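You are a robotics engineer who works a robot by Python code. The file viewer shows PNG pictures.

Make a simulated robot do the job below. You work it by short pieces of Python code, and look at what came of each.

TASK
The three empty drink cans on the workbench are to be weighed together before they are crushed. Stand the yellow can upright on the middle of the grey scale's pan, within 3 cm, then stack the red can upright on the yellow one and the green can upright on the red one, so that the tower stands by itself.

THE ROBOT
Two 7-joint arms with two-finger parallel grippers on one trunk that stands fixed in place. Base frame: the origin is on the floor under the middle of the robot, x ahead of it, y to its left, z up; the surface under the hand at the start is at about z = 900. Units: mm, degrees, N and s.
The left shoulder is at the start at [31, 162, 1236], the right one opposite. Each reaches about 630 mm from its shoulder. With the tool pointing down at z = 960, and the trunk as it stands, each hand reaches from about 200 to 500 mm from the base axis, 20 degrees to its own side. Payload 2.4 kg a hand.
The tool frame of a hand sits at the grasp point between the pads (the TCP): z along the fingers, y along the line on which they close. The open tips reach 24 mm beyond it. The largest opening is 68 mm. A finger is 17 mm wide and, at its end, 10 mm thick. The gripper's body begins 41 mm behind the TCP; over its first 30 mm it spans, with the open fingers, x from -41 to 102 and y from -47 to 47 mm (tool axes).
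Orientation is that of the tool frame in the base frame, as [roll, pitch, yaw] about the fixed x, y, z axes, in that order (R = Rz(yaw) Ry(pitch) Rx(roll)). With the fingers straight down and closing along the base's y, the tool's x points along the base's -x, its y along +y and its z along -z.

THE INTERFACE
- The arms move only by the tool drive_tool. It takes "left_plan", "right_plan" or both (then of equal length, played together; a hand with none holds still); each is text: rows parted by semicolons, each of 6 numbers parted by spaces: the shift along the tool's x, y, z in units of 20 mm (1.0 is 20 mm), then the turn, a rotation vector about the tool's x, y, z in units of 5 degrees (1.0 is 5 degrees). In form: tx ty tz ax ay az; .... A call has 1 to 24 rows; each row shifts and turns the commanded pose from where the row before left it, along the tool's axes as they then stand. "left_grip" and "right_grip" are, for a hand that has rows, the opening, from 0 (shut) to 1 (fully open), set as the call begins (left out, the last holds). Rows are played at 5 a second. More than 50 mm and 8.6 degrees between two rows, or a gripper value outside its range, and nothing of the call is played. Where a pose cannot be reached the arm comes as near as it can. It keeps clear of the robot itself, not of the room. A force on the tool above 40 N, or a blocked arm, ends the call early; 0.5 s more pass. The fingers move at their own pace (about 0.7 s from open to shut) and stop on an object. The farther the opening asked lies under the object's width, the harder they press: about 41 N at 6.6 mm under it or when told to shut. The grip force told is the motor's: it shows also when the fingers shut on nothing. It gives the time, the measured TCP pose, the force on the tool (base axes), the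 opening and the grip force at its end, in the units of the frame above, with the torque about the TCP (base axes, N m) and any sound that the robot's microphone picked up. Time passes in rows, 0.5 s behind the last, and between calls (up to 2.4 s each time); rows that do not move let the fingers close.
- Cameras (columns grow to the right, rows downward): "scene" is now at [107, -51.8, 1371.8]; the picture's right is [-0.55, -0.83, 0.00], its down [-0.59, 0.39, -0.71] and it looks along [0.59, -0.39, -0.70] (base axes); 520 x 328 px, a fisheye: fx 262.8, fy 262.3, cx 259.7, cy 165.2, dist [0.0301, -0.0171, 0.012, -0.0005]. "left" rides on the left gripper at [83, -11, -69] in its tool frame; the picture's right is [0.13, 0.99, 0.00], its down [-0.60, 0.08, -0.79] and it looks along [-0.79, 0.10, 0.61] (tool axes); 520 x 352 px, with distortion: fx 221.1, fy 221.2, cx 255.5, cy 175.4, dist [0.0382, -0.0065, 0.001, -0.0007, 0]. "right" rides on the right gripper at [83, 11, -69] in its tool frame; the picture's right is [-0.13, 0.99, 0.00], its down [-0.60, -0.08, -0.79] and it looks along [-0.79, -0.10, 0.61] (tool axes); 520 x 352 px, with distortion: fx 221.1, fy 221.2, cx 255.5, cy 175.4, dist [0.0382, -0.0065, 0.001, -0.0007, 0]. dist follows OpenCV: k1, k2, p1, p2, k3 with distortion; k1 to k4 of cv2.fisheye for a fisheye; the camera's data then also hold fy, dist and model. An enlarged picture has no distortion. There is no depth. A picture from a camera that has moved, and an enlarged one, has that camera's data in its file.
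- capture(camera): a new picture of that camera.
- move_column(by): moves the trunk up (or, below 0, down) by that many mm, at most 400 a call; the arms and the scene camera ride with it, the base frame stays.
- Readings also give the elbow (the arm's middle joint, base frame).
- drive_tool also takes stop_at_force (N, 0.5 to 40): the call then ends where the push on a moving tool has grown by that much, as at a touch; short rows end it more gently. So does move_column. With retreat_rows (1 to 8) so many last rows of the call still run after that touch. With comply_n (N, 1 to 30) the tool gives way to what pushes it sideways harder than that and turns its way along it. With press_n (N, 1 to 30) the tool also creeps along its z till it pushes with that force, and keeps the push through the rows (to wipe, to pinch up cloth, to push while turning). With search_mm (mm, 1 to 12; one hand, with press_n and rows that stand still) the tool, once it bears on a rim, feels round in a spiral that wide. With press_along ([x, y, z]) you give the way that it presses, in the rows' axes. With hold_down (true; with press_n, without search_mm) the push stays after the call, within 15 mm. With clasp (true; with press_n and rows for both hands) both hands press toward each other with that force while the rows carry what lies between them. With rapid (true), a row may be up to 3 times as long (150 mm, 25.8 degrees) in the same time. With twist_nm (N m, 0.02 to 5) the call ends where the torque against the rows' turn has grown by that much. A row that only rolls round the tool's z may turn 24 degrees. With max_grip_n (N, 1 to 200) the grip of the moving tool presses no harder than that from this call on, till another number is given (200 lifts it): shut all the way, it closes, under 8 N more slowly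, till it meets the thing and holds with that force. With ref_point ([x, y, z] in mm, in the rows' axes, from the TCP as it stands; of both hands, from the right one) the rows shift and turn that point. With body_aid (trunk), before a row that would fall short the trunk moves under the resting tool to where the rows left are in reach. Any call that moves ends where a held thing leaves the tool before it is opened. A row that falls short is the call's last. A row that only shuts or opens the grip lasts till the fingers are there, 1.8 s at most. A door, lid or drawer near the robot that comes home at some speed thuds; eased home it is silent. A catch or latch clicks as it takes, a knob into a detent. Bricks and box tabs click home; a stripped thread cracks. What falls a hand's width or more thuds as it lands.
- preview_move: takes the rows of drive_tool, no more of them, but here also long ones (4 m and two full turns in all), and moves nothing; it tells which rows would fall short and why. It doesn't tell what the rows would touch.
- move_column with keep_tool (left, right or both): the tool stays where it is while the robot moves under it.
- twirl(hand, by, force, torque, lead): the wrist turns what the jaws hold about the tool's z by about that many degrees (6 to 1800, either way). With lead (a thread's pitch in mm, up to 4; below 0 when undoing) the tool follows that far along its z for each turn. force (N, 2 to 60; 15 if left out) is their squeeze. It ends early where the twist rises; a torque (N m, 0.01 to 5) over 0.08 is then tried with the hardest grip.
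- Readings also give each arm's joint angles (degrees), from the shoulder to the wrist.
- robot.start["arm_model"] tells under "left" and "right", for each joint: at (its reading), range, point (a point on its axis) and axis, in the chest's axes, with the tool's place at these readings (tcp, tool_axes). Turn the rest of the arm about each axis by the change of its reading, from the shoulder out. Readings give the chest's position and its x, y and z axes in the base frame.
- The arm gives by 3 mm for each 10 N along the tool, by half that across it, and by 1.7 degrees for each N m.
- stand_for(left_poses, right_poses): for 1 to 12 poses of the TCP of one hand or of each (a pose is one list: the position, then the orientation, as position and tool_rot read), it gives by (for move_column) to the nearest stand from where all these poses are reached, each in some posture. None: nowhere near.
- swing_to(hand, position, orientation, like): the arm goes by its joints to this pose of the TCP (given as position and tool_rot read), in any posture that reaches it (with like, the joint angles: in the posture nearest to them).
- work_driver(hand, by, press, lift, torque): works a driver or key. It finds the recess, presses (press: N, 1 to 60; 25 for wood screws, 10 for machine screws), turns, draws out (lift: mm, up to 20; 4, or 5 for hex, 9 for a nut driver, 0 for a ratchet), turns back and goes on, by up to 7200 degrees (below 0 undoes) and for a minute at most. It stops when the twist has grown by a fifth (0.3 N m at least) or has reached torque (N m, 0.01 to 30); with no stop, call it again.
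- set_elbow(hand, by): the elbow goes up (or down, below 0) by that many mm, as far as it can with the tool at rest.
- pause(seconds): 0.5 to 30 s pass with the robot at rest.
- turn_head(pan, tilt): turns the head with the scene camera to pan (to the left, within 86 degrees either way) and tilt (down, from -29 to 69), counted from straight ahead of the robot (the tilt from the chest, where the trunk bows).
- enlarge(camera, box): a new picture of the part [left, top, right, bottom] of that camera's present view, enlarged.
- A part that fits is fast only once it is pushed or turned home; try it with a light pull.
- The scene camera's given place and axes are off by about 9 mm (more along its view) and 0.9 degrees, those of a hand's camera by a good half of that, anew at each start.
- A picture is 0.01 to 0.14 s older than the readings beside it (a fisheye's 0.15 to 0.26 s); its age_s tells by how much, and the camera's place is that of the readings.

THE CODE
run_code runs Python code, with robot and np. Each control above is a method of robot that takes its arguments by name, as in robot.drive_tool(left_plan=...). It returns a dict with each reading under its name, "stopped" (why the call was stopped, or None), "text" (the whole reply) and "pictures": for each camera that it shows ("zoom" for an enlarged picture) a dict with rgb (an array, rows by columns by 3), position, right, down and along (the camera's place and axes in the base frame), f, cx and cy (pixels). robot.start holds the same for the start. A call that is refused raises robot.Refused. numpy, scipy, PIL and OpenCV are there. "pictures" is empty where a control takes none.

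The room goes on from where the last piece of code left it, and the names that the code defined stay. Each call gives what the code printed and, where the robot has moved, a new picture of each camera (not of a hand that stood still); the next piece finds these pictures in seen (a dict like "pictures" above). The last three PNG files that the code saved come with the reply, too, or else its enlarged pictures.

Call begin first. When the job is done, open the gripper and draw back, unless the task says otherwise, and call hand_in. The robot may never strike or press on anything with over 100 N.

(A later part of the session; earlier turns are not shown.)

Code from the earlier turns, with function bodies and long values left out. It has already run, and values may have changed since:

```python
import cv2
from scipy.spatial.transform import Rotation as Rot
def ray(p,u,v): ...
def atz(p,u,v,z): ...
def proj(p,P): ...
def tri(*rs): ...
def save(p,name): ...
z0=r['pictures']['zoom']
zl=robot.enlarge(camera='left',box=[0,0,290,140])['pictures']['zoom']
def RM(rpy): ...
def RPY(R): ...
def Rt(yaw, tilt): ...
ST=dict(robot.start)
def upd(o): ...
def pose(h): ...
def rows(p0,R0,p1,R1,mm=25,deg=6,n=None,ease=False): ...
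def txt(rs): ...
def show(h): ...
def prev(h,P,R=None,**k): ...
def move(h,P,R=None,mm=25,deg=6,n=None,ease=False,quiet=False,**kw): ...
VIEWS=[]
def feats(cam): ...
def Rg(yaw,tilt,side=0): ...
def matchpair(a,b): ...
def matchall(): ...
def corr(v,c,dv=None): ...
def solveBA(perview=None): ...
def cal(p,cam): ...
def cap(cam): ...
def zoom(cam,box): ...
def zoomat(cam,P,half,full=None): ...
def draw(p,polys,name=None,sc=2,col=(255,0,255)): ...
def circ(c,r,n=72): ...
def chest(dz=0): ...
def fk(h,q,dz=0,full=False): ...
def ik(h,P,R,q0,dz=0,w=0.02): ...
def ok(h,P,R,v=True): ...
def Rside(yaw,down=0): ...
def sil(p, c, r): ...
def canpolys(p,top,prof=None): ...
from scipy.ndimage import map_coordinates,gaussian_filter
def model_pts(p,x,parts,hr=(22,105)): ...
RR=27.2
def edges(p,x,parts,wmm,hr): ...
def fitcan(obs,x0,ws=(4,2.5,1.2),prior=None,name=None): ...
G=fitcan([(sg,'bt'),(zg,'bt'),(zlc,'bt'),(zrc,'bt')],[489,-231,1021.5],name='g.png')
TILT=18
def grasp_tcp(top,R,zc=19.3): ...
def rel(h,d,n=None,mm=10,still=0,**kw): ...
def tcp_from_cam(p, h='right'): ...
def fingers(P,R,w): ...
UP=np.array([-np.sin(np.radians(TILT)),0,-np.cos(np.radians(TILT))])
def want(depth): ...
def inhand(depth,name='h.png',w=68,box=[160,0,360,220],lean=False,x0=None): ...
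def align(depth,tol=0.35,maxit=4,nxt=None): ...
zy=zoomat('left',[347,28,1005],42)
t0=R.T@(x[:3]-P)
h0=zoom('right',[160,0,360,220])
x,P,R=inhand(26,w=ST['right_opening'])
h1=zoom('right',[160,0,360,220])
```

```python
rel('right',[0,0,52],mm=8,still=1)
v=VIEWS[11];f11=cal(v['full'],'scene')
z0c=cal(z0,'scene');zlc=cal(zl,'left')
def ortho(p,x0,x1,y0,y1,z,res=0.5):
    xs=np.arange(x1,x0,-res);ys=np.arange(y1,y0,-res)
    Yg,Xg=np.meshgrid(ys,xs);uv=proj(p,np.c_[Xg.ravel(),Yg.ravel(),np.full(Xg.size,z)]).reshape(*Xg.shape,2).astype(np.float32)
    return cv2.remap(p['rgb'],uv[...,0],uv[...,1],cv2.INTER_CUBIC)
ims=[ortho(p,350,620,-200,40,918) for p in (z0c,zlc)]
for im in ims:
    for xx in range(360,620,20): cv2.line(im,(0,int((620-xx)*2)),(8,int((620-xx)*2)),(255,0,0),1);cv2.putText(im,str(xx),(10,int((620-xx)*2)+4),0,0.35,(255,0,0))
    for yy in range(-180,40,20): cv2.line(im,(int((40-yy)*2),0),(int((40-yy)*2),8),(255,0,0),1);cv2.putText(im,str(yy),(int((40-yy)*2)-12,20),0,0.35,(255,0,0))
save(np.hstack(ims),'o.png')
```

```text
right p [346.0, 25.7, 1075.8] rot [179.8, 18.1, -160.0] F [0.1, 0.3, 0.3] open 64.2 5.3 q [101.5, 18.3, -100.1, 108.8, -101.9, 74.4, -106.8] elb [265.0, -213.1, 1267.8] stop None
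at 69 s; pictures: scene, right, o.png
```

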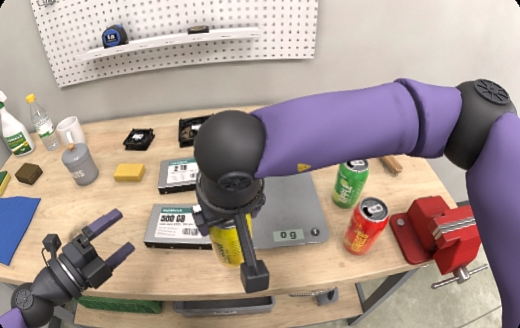

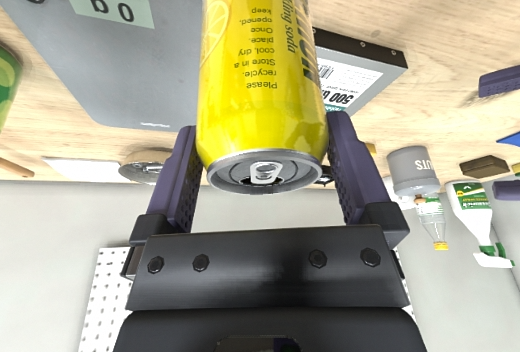

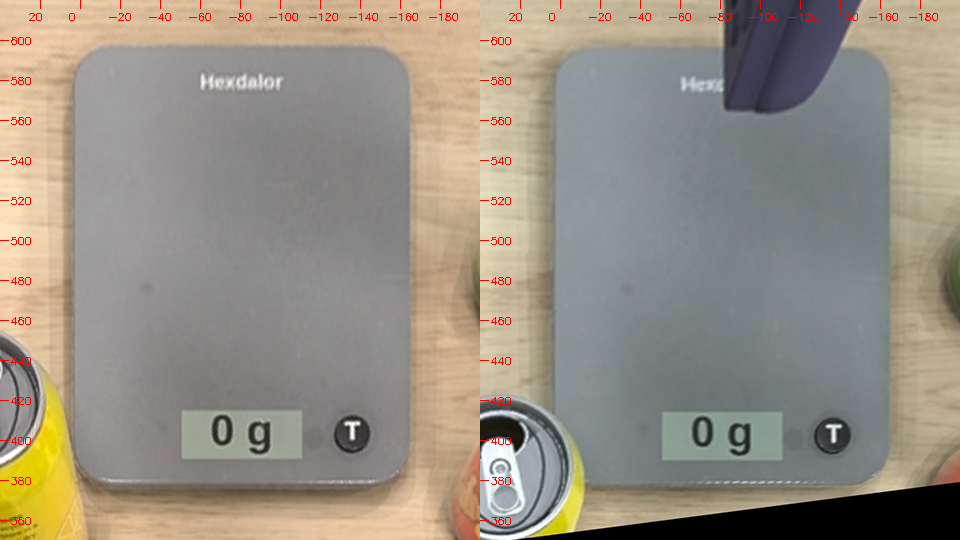

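```python
_,Rg0=pose('right')
Rp=Rot.from_euler('z',-10,degrees=True).as_matrix()@Rg0
C=np.array([494,-81.])
top=np.r_[C,918+121.7+30];Pt=top-Rp@t0;print(Pt)
if ok('right',Pt+[0,0,10],Rp) and ok('right',Pt-[0,0,30],Rp):
    move('right',Pt+[0,0,10],Rp,mm=10,ease=True)
    move('right',Pt-[0,0,20],Rp,mm=5)
x,P,R=inhand(26,name=None)
zy=zoomat('left',np.r_[C,980],45)
save(np.rot90(draw(zy,canpolys(zy,x)+[circ(np.r_[C,918],24)])).copy(),'y.png')
```

```text
[ 488.17721033  -81.70840692 1062.62472259]
right p [487.5, -82.9, 1072.9] rot [179.9, 18.0, -169.8] F [0.5, -0.8, -0.1] open 64.2 5.7 q [97.0, 23.4, -99.0, 70.0, -94.9, 70.0, -141.8] elb [259.6, -231.9, 1249.6] stop None
  err [-0.7 -1.2  0.3] [-0.11  0.08  0.17]
right p [489.8, -83.2, 1041.4] rot [179.7, 18.1, -170.4] F [0.1, -0.9, -0.3] open 64.2 5.2 q [93.3, 22.9, -100.1, 68.7, -96.9, 66.3, -141.0] elb [264.2, -233.4, 1232.6] stop None
  err [ 1.6 -1.5 -1.2] [ 0.09  0.02 -0.37]
fit [ 493.54  -82.95 1049.7 ] [(99, 0.15)]
can top in tool [-7.56 -0.23 -4.45] off [0.77 0.52 0.28] tcp [ 487.8  -83.7 1043.1]
at 75 s; pictures: scene, right, y.png
```

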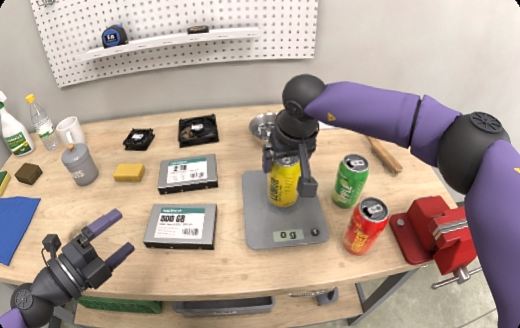

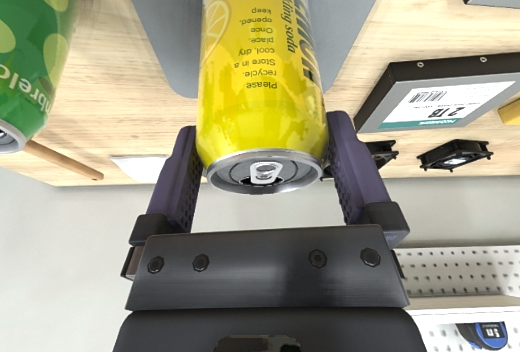

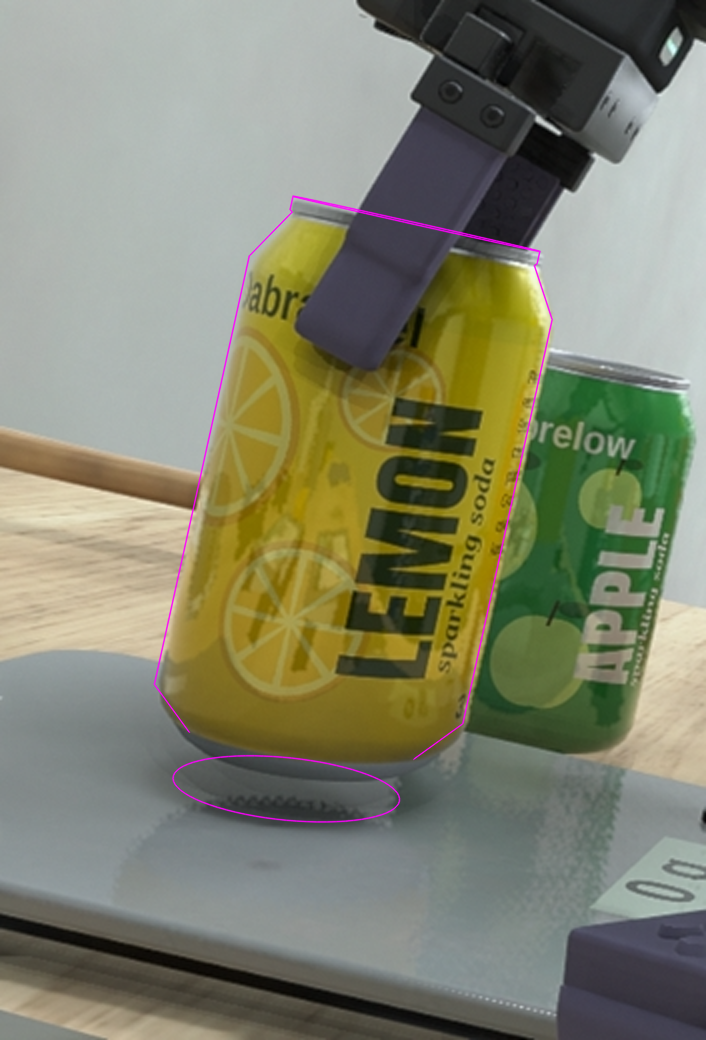

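```python
rel('right',[0,1.5,-4],mm=1.5)
rel('right',[0,0,-9],mm=0.5,stop_at_force=1.5)
upd(robot.pause(seconds=1));show('right')
x,P,R=inhand(26,name=None)
def disp(name='d.png'):
    z=zoomat('scene',[403,-90,918],32);save(z,name);return z
zy=zoomat('left',np.r_[C,980],45)
save(np.rot90(draw(zy,[])).copy(),'y.png');disp();
```

```text
right p [487.9, -81.8, 1039.0] rot [179.6, 18.1, -170.4] F [-0.4, -0.4, -0.5] open 64.2 5.4 q [92.8, 22.4, -100.2, 68.1, -97.2, 65.9, -141.0] elb [260.8, -229.8, 1233.4] stop None
right p [488.4, -79.4, 1033.5] rot [179.6, 18.1, -170.4] F [0.4, 0.0, -0.3] open 64.2 5.5 q [92.1, 22.1, -100.5, 68.0, -97.7, 65.2, -140.6] elb [264.5, -227.4, 1227.9] stop stopped in row 13 (right hand): the force on the tool changed by as much as was asked; the commanded pose now lies on the row's line, as far along as the tool got
  ! stopped in row 13 (right hand): the force on the tool changed by as much as was asked; the commanded pose now lies on the row's line, as far along as the tool got
right p [488.4, -79.4, 1033.6] rot [179.6, 18.1, -170.5] F [0.4, -0.8, 1.0] open 64.2 5.3 q [92.1, 22.1, -100.5, 68.0, -97.7, 65.2, -140.6] elb [264.5, -227.4, 1227.9] stop None
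fit [ 493.29  -79.96 1039.53] [(97, 0.15)]
can top in tool [-7.52 -0.22 -4.48] off [0.81 0.53 0.24] tcp [ 487.6  -80.7 1032.9]
at 80 s; pictures: scene, right, y.png, d.png
```

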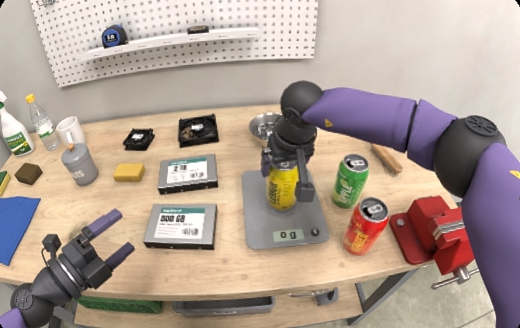

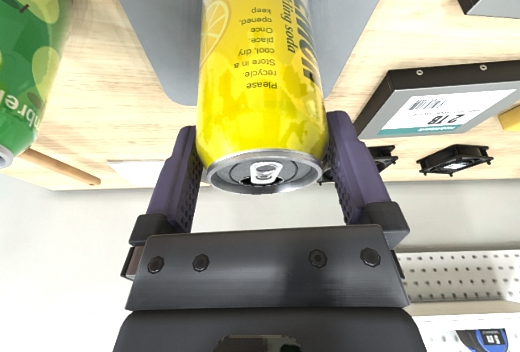

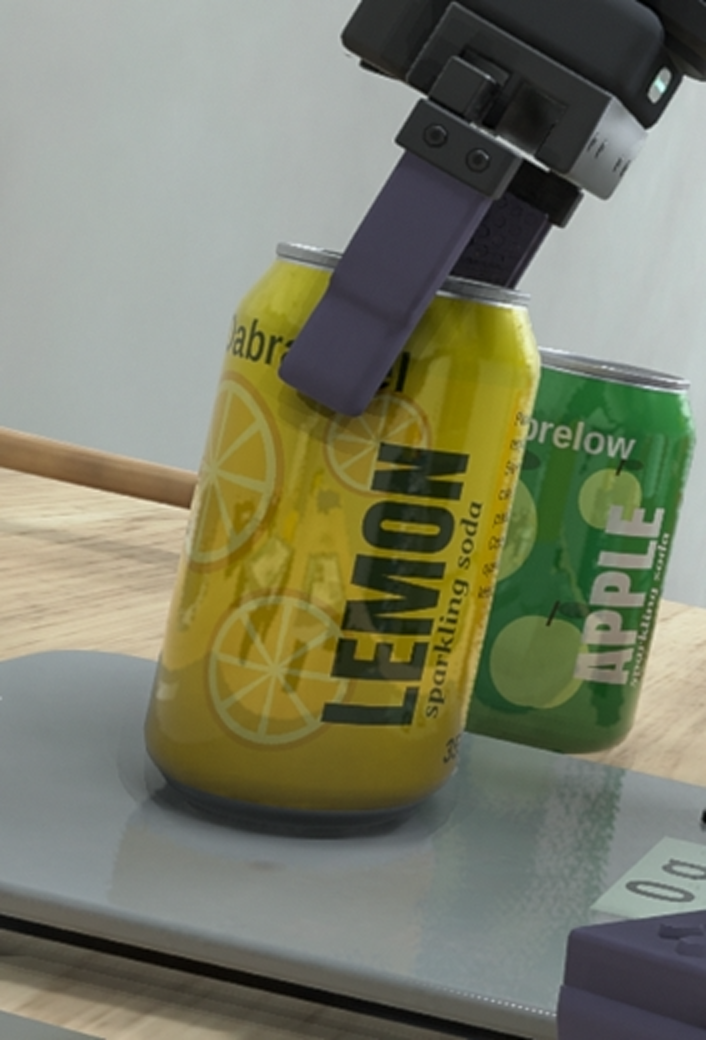

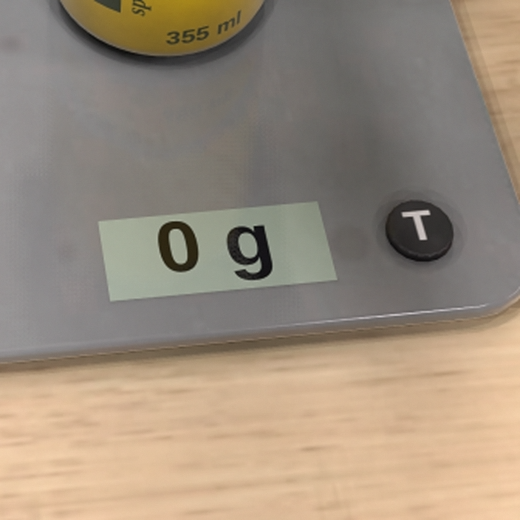

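```python
def want(depth): return np.array([0.2,-0.45,20.0])+UP*depth
o=upd(robot.drive_tool(right_plan=txt([[0]*6]*5),right_grip=1.0));show('right')
upd(robot.pause(seconds=1));
x,P,R=inhand(26);disp();
```

```text
right p [488.6, -79.6, 1033.4] rot [179.7, 18.0, -170.3] F [-0.2, 0.3, 0.9] open 68.3 0.0 q [92.1, 22.0, -100.5, 67.8, -97.6, 65.3, -140.8] elb [264.5, -227.4, 1227.9] stop None
fit [ 492.1   -79.84 1039.47] [(97, 0.13)]
can top in tool [-6.28  0.36 -5.07] off [ 1.55  0.81 -0.34] tcp [ 487.8  -80.9 1032.7]
at 82 s; pictures: scene, right, h.png, d.png
```

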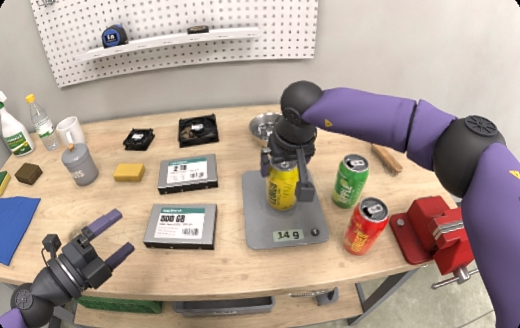

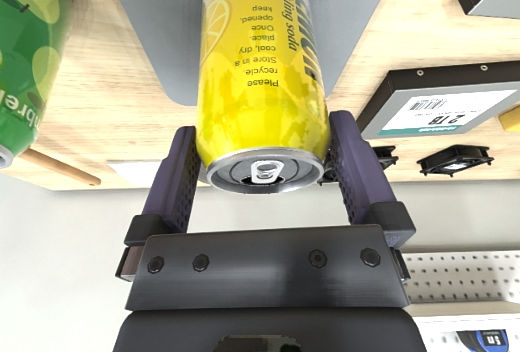

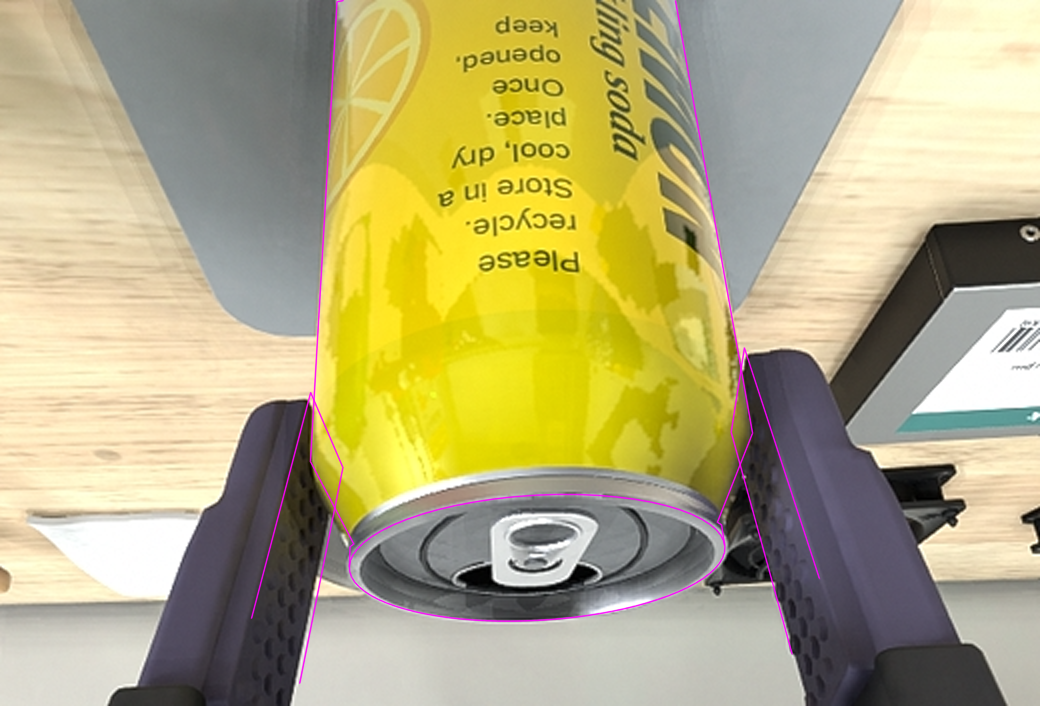

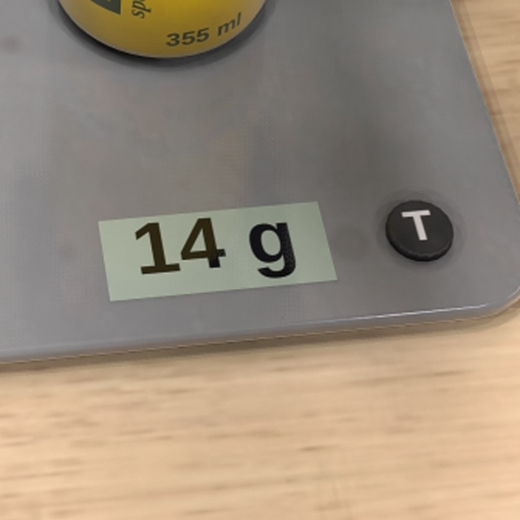

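```python
rel('right',R[:,1]*0.6,still=1)
rel('right',[0,0,14],mm=1.5,still=1)
x,P,R=inhand(12,name=None)
rel('right',[0,0,30],mm=5,still=1)
hz=zoom('right',[160,0,360,200])
Yh=fitcan([(hz,'bt',(20,70))],[492.1,-79.8,1039.5]);draw(hz,canpolys(hz,Yh),'h.png')
rel('right',[0,0,50],mm=10,still=1)
```

```text
right p [488.6, -79.7, 1033.3] rot [179.7, 18.0, -170.3] F [0.2, 0.0, 0.3] open 68.3 0.0 q [92.1, 22.0, -100.5, 67.7, -97.6, 65.3, -140.8] elb [264.5, -227.4, 1227.9] stop None
right p [487.8, -81.3, 1046.9] rot [179.7, 18.0, -170.3] F [-0.3, -0.2, -0.5] open 68.3 0.0 q [93.8, 22.6, -99.9, 69.1, -96.9, 67.0, -140.6] elb [262.7, -232.8, 1238.3] stop None
fit [ 493.07  -79.06 1040.49] [(94, 0.16)]
can top in tool [-3.2   0.34  8.66] off [0.31 0.79 0.07] tcp [ 487.5  -80.4 1047.7]
right p [487.3, -80.9, 1077.8] rot [179.6, 17.9, -170.4] F [0.5, 0.3, 0.3] open 68.3 0.1 q [97.3, 23.1, -98.3, 69.9, -94.7, 70.8, -141.2] elb [260.4, -234.7, 1253.8] stop None
fit [ 492.92  -79.27 1039.31] [(88, 0.15)]
right p [487.9, -79.5, 1126.4] rot [179.6, 17.9, -170.4] F [-0.4, 0.4, 0.1] open 68.3 0.0 q [102.8, 22.7, -95.6, 68.6, -91.2, 77.0, -143.0] elb [259.1, -229.1, 1272.8] stop None
at 88 s; pictures: scene, right, h.png
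```

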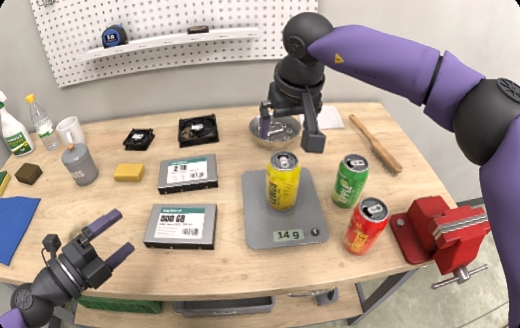

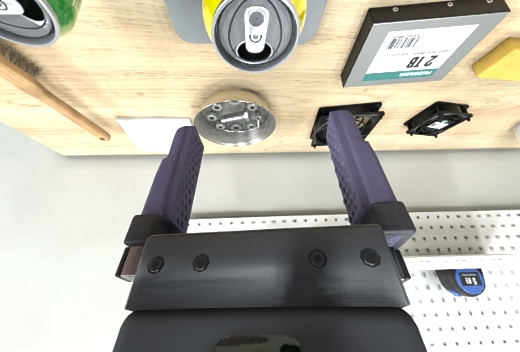

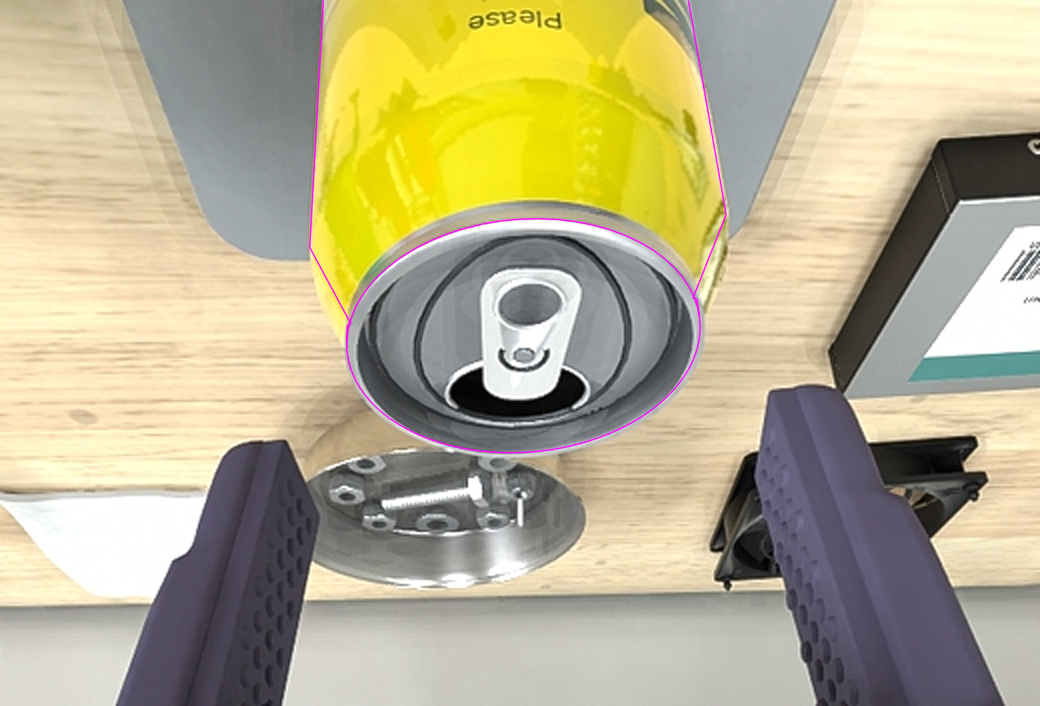

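```python
Rr=Rt(0,TILT);Rtop=np.array([371.2,-221.4,1021.5]);Pr=Rtop-Rr@want(0)
if ok('right',Pr+[0,0,90],Rr) and ok('right',Pr+[0,0,-26],Rr):
    move('right',Pr+[0,0,90],Rr,mm=15,ease=True)
    move('right',Pr+[0,0,25],Rr,mm=10,ease=True)
    upd(robot.pause(seconds=0.5))
    x,P,R=inhand(-25)
```

```text
right p [365.9, -221.0, 1131.1] rot [-180.0, 18.3, 179.9] F [0.1, -0.3, -0.5] open 68.3 0.1 q [108.1, 66.5, -95.7, 116.0, -94.8, 83.0, -130.1] elb [146.3, -371.6, 1267.6] stop None
  err [ 0.7 -0.   0.5] [-0.  -0.3 -0.1]
right p [364.1, -221.1, 1063.4] rot [-179.9, 17.6, 180.0] F [-0.2, 0.6, 0.1] open 68.3 0.1 q [99.0, 66.9, -101.8, 117.0, -104.7, 72.5, -127.1] elb [146.2, -371.7, 1246.8] stop None
  err [-1.1 -0.1 -2.2] [-0.1   0.4  -0.03]
fit [ 364.04 -219.07 1021.71] [(47, 0.54)]
can top in tool [12.63  1.6  40.5 ] off [ 4.71  2.05 -3.28] tcp [ 363.8 -220.6 1064.1]
at 94 s; pictures: scene, right, h.png
```

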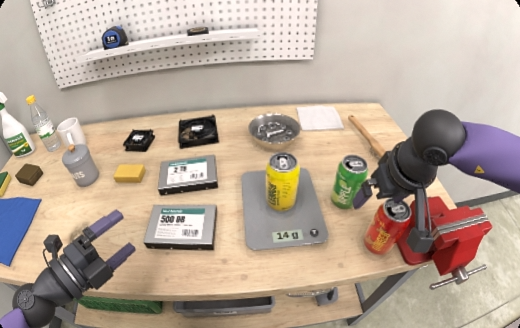

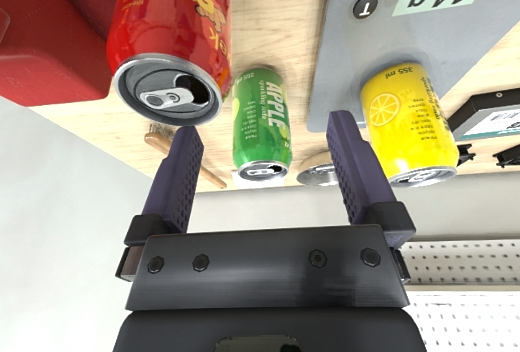

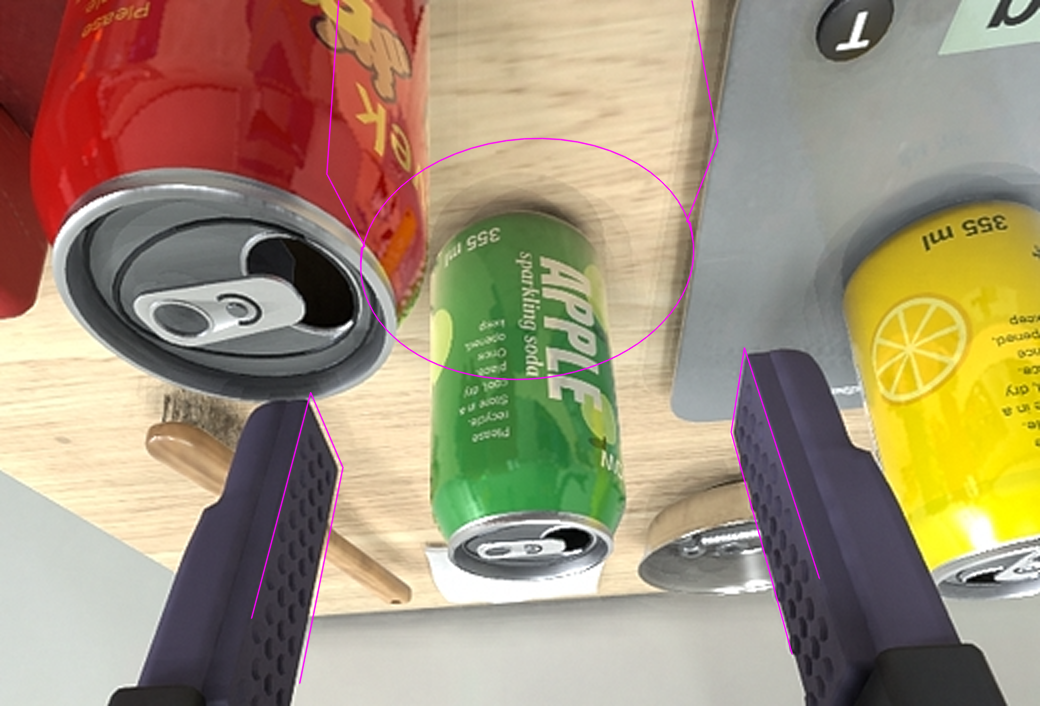

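```python
rel('right',[0,0,70],mm=12,still=2)
upd(robot.pause(seconds=2))
f=cap('scene');fr=cap('right')
zs=zoomat('scene',[360,-290,960],60,f);save(zs,'s.png')
zr2=zoom('right',[60,0,330,180]);save(zr2,'h.png')
```

```text
right p [364.3, -221.4, 1135.3] rot [-179.9, 17.6, 180.0] F [-1.2, 0.9, 0.1] open 68.3 0.0 q [107.5, 66.3, -94.7, 115.5, -94.2, 83.9, -130.4] elb [144.8, -368.6, 1269.2] stop None
at 98 s; pictures: scene, right, s.png, h.png
```

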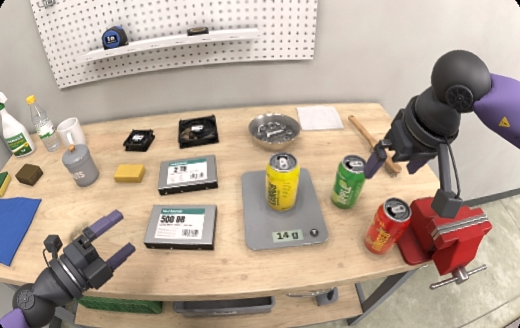

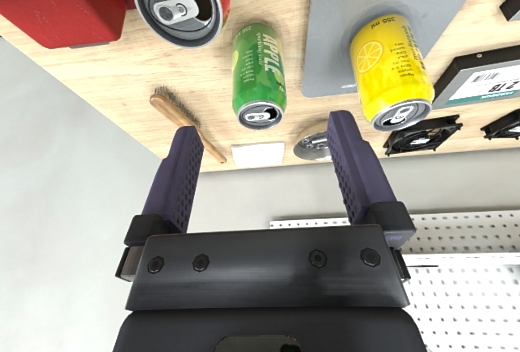

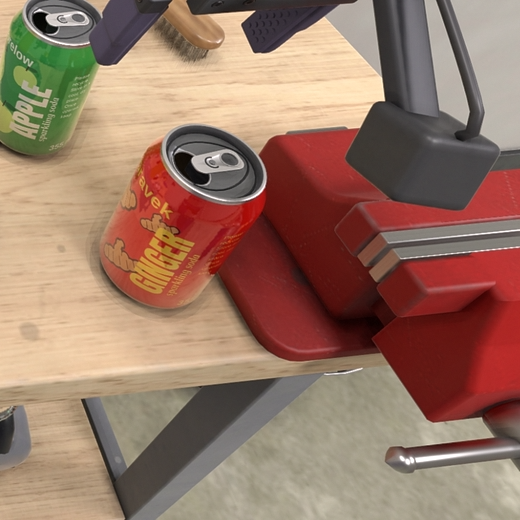

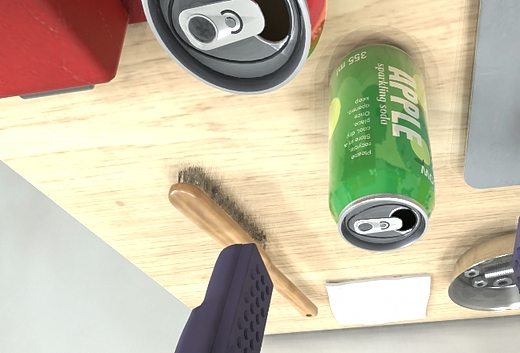

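```python
g0=atz(zs,215,165,1021);print(g0)
RD=fitcan([(zs,'bt'),(zr2,'t')],g0,name='r.png')
G2=fitcan([(zr2,'bt'),(zoomat('scene',[488,-231,970],35,f),'b')],G)
# vice jaw corner from two views
v5=cal(VIEWS[0]['full'],'scene')
for q in [(335,225),(378,290),(262,150)]:
    print(q,[atz(zs,*q,z).round(0) for z in (960,1000,1030)])
zl2=zoomat('left',[350,-350,1000],30);save(np.rot90(draw(zl2,[circ([330,-345,z],10) for z in (960,1000,1030)])).copy(),'y.png')
```

```text
[ 360.63783843 -269.80030658 1021.        ]
fit [ 364.69 -271.74 1018.75] [(94, 0.27), (33, 0.13)]
fit [ 490.39 -230.5  1020.24] [(85, 0.36), (53, 0.3)]
(335, 225) [array([ 350., -366.,  960.]), array([ 328., -331., 1000.]), array([ 312., -304., 1030.])]
(378, 290) [array([ 307., -363.,  960.]), array([ 290., -328., 1000.]), array([ 277., -302., 1030.])]
(262, 150) [array([ 410., -354.,  960.]), array([ 382., -320., 1000.]), array([ 362., -294., 1030.])]
at 98 s; pictures: r.png, y.png
```

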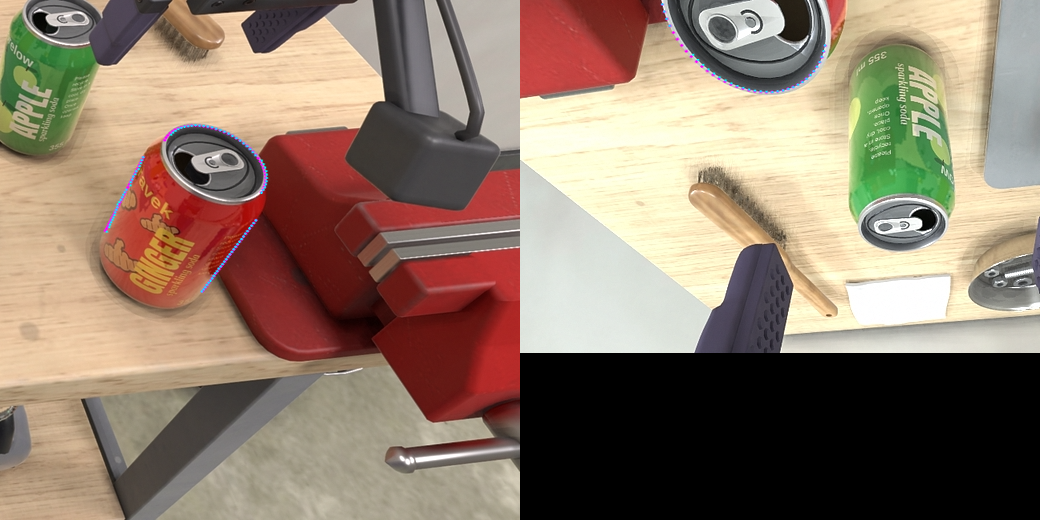

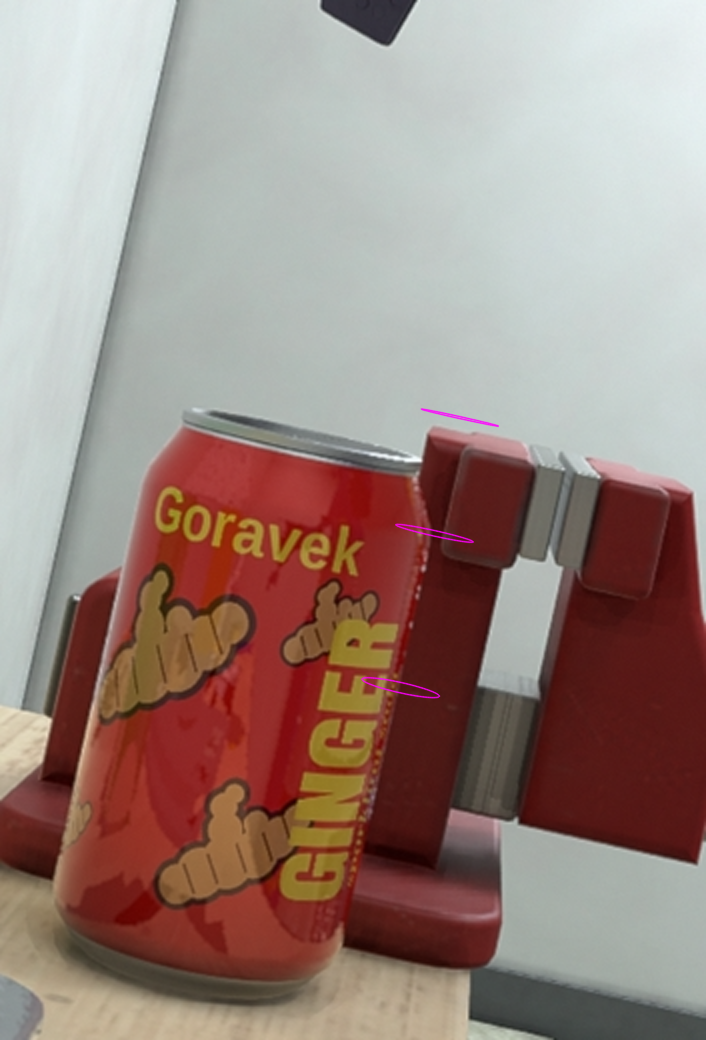

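```python
Rr=Rt(-4,TILT);Rtop=np.array([364.7,-271.7,1021.5]);Pr=Rtop-Rr@want(0)
if ok('right',Pr+[0,0,90],Rr) and ok('right',Pr+[0,0,-26],Rr):
    move('right',Pr+[0,0,85],Rr,mm=15,ease=True)
    move('right',Pr+[0,0,25],Rr,mm=10,ease=True)
    upd(robot.pause(seconds=0.5))
    x,P,R=inhand(-25)
```

```text
right p [358.2, -272.2, 1124.2] rot [179.9, 18.1, 176.2] F [-0.3, -0.1, -1.0] open 68.3 0.1 q [105.7, 74.7, -94.7, 113.6, -95.9, 82.5, -137.0] elb [116.0, -386.1, 1259.6] stop None
  err [-0.6 -1.4 -1.4] [ 0.09 -0.11  0.23]
right p [359.2, -269.1, 1066.7] rot [-180.0, 18.0, 175.9] F [0.2, -0.2, -0.1] open 68.3 0.1 q [97.1, 74.8, -98.7, 114.6, -103.8, 72.8, -133.6] elb [118.7, -385.9, 1245.5] stop None
  err [0.4 1.7 1.1] [-0.   0.  -0.1]
fit [ 363.83 -271.14 1022.51] [(75, 0.2)]
can top in tool [ 8.74 -0.28 45.45] off [0.81 0.17 1.68] tcp [ 358.1 -270.4 1068.4]
at 101 s; pictures: scene, right, h.png
```

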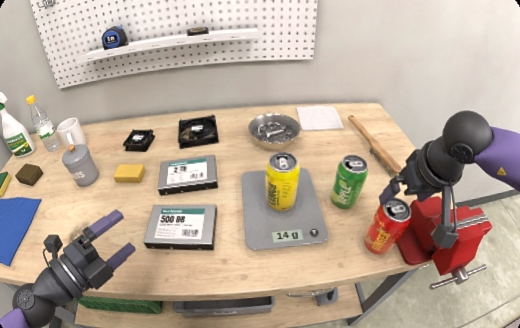

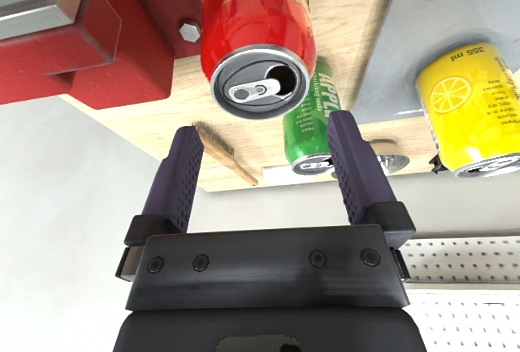

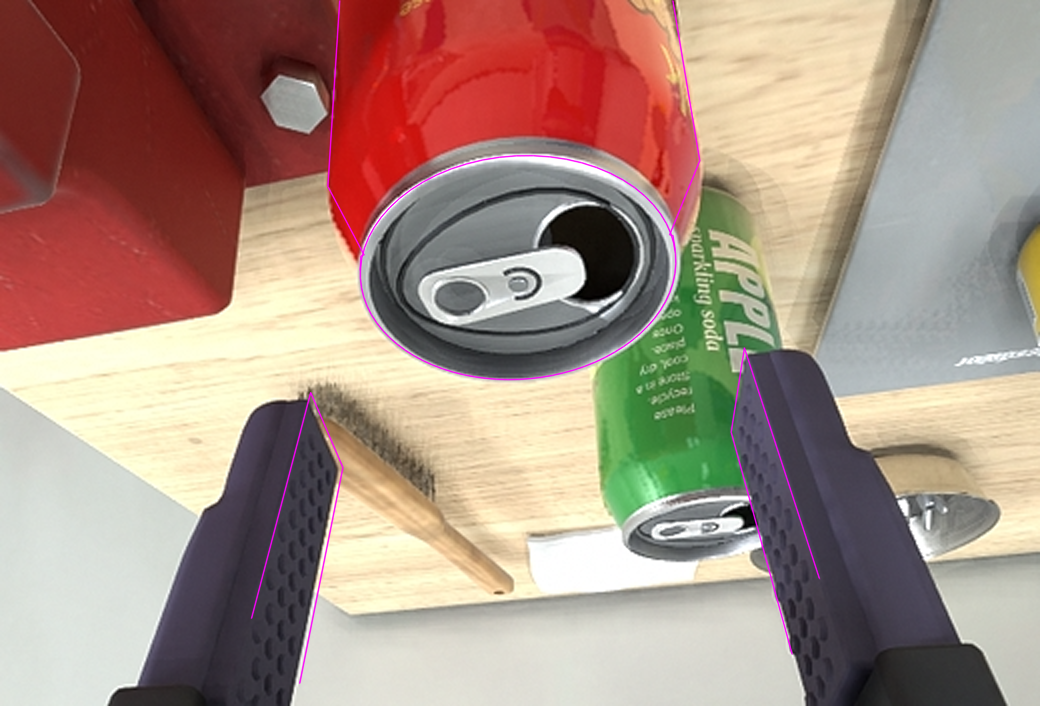

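```python
d=R@(R.T@(x[:3]-P)-want(0))
rel('right',d,mm=4,still=2,stop_at_force=4)
x,P,R=align(0)
rel('right',[0,0,-7],mm=1.5,still=2,stop_at_force=3)
x,P,R=align(7)
x,P,R=inhand(7)
zl2=zoomat('left',[330,-280,1020],30);save(np.rot90(draw(zl2,[])).copy(),'y.png')
```

```text
right p [358.8, -268.7, 1040.2] rot [-180.0, 18.0, 175.9] F [0.5, 0.4, 0.7] open 68.3 0.1 q [93.0, 74.3, -100.5, 114.0, -107.5, 68.1, -132.1] elb [120.4, -385.5, 1233.9] stop None
fit [ 366.88 -273.7  1019.57] [(89, 0.3)]
can top in tool [-2.64 -1.64 21.3 ] off [-2.84 -1.19  1.3 ] tcp [ 357.9 -271.4 1039. ]
right p [362.1, -269.6, 1040.6] rot [179.9, 18.0, 175.9] F [-0.2, 0.3, 0.6] open 68.3 0.1 q [92.9, 73.8, -100.3, 112.9, -107.2, 68.0, -132.7] elb [120.9, -385.1, 1237.5] stop None
fit [ 365.87 -271.28 1020.9 ] [(88, 0.22)]
can top in tool [ 1.19 -0.62 19.91] off [ 0.99 -0.17 -0.09] tcp [ 360.9 -270.3 1040.2]
right p [363.5, -270.2, 1033.0] rot [-180.0, 18.0, 175.9] F [-0.1, -0.1, -0.6] open 68.3 0.1 q [92.0, 73.5, -100.7, 112.4, -108.0, 66.9, -132.5] elb [126.9, -384.0, 1232.5] stop None
fit [ 366.89 -271.65 1021.1 ] [(90, 0.27)]
can top in tool [-0.17 -0.36 13.71] off [1.79 0.09 0.37] tcp [ 362.5 -271.  1034.1]
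right p [361.7, -270.4, 1032.1] rot [-180.0, 18.0, 175.9] F [-0.8, 0.4, -0.4] open 68.3 0.0 q [91.9, 73.8, -100.7, 113.0, -108.2, 66.9, -132.2] elb [122.1, -385.0, 1232.7] stop None
fit [ 365.83 -272.34 1021.85] [(86, 0.32)]
can top in tool [-1.800e+00 -1.000e-02  1.312e+01] off [ 0.16  0.44 -0.22] tcp [ 360.1 -271.9 1033.8]
right p [361.8, -270.3, 1032.1] rot [-180.0, 18.0, 175.9] F [0.6, -1.2, -0.3] open 68.3 0.1 q [91.9, 73.8, -100.7, 112.9, -108.2, 66.9, -132.2] elb [122.1, -385.0, 1232.7] stop None
fit [ 366.69 -272.84 1021.36] [(90, 0.28)]
can top in tool [-2.41 -0.47 13.82] off [-0.45 -0.02  0.48] tcp [ 360.2 -271.9 1033.8]
fit [ 366.78 -272.87 1021.33] [(93, 0.31)]
can top in tool [-2.49 -0.49 13.89] off [-0.53 -0.04  0.55] tcp [ 360.2 -271.9 1033.8]
at 107 s; pictures: scene, right, h.png, y.png
```

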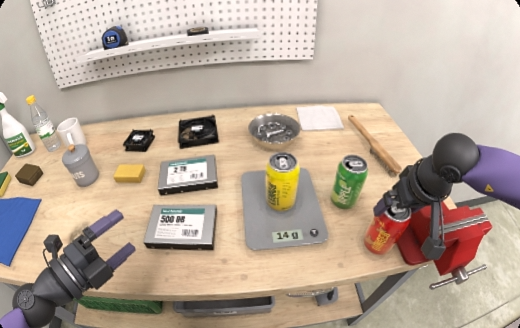

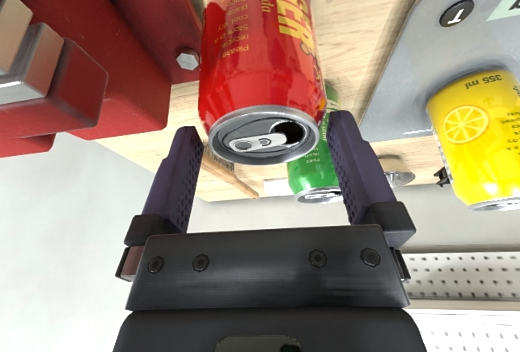

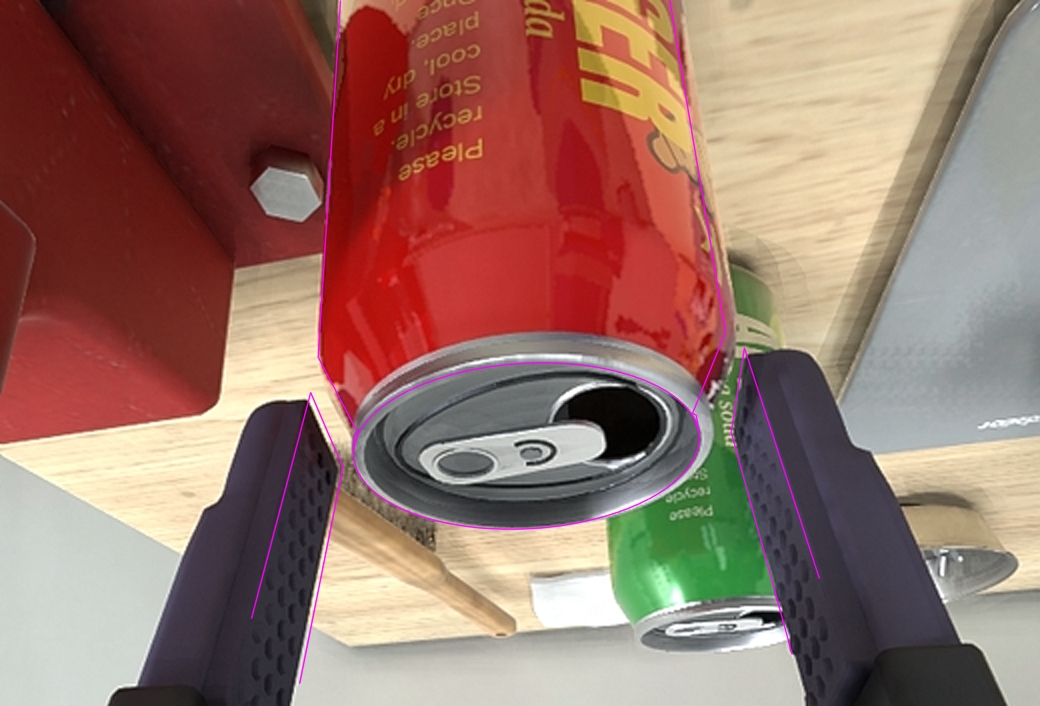

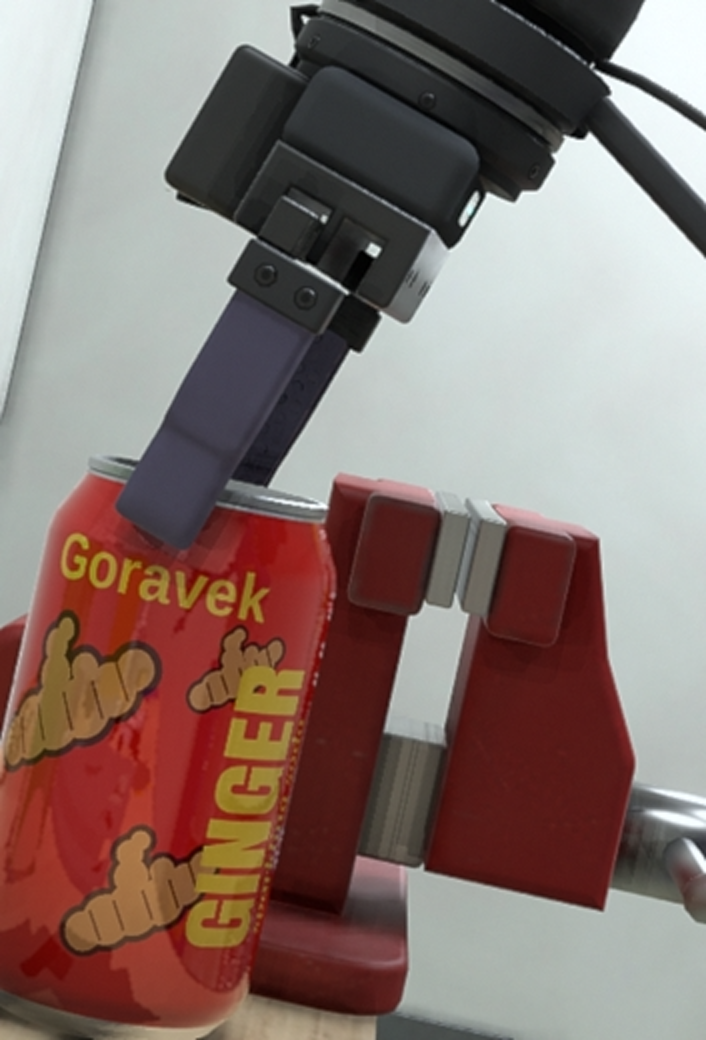

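```python
_mp=model_pts
def model_pts(p,x,parts,hr=(22,105)):
    U=[];V=[]
    if set(parts)&set('btlr'):
        a,b=_mp(p,x,parts,hr);U.append(a);V.append(b)
    if 'n' in parts:
        top=np.array(x[:3]);lean=np.array([x[3],x[4],0]) if len(x)>3 else np.zeros(3)
        d=p['position'][:2]-top[:2];a0=np.arctan2(d[1],d[0]);P=[];N=[]
        for a in a0+np.radians(np.linspace(-70,70,40)):
            e=np.array([np.cos(a),np.sin(a),0]);s=top+e*NR-[0,0,NH]+[0,0,(lean@e)*RR/122];P.append(s);N.append(s+[-np.sin(a),np.cos(a),0])
        U.append(proj(p,np.array(P)));V.append(proj(p,np.array(N)))
    return np.vstack(U),np.vstack(V)
NR=27.0;NH=3.6
def edges(p,x,parts,wmm,hr):
    uv,un=model_pts(p,x,parts,hr);t=un-uv;t/=np.linalg.norm(t,axis=1)[:,None];n=np.c_[-t[:,1],t[:,0]]
    sc=p['f']/np.linalg.norm(np.array(x[:3])-p['position']);w=max(2,wmm*sc)
    if 'lab' not in p: p['lab']=gaussian_filter(cv2.cvtColor(p['rgb'],cv2.COLOR_RGB2LAB).astype(float),(0.8,0.8,0))
    s=np.arange(-w,w+.01,0.25);G=0
    for ch,wt in zip(range(3),(0.15 if parts=='n' else 0.6,1.5,1.5)):
        v=0
        for k in (-2,0,2):
            q=uv[:,None]+n[:,None]*s[None,:,None]+t[:,None]*k
            v=v+map_coordinates(p['lab'][...,ch],[q[...,1],q[...,0]],order=1,mode='nearest')/3
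        G=G+(np.gradient(v,axis=1)*4*wt)**2
    G=np.sqrt(G);i=G.argmax(1);Hh,W=p['rgb'].shape[:2]
    e=uv+n*s[i][:,None]
    good=(G.max(1)>2.5)&(i>0)&(i<len(s)-1)&(e[:,0]>3)&(e[:,0]<W-4)&(e[:,1]>3)&(e[:,1]<Hh-4)
    return e,n,good,sc
for pic,x0 in [(h0,[350.98,26.18,1021.75]),(hz,Yh)]:
    P,R=tcp_from_cam(pic)
    a=fitcan([(pic,'bt',(20,70))],x0);b=fitcan([(pic,'t'),(pic,'n')],x0,ws=(1.5,1,.7),name='r0.png');print('tool',(R.T@(a-P)).round(2),(R.T@(b-P)).round(2))
pic=zoom('right',[180,40,350,190]);P,R=tcp_from_cam(pic)
b=fitcan([(pic,'t'),(pic,'n')],P+R@(want(7)+[2,1,0]),ws=(1.5,1,.7),name='r.png');print((R.T@(b-P)-want(7)).round(2))
```

```text
fit [ 351.11   26.18 1021.66] [(95, 0.25)]
fit [ 349.59   25.91 1022.12] [(33, 0.19), (40, 0.07)]
tool [-7.85 -0.34 -4.79] [-6.55 -0.08 -5.69]
fit [ 492.88  -79.26 1039.33] [(89, 0.16)]
fit [ 493.66  -79.1  1038.98] [(34, 0.17), (38, 0.17)]
tool [ 6.    0.26 38.6 ] [ 5.35  0.29 39.17]
fit [ 363.03 -271.32 1023.34] [(39, 0.13), (40, 0.03)]
[ 2.52  1.22 -2.56]
at 107 s; pictures: r0.png, r.png
```

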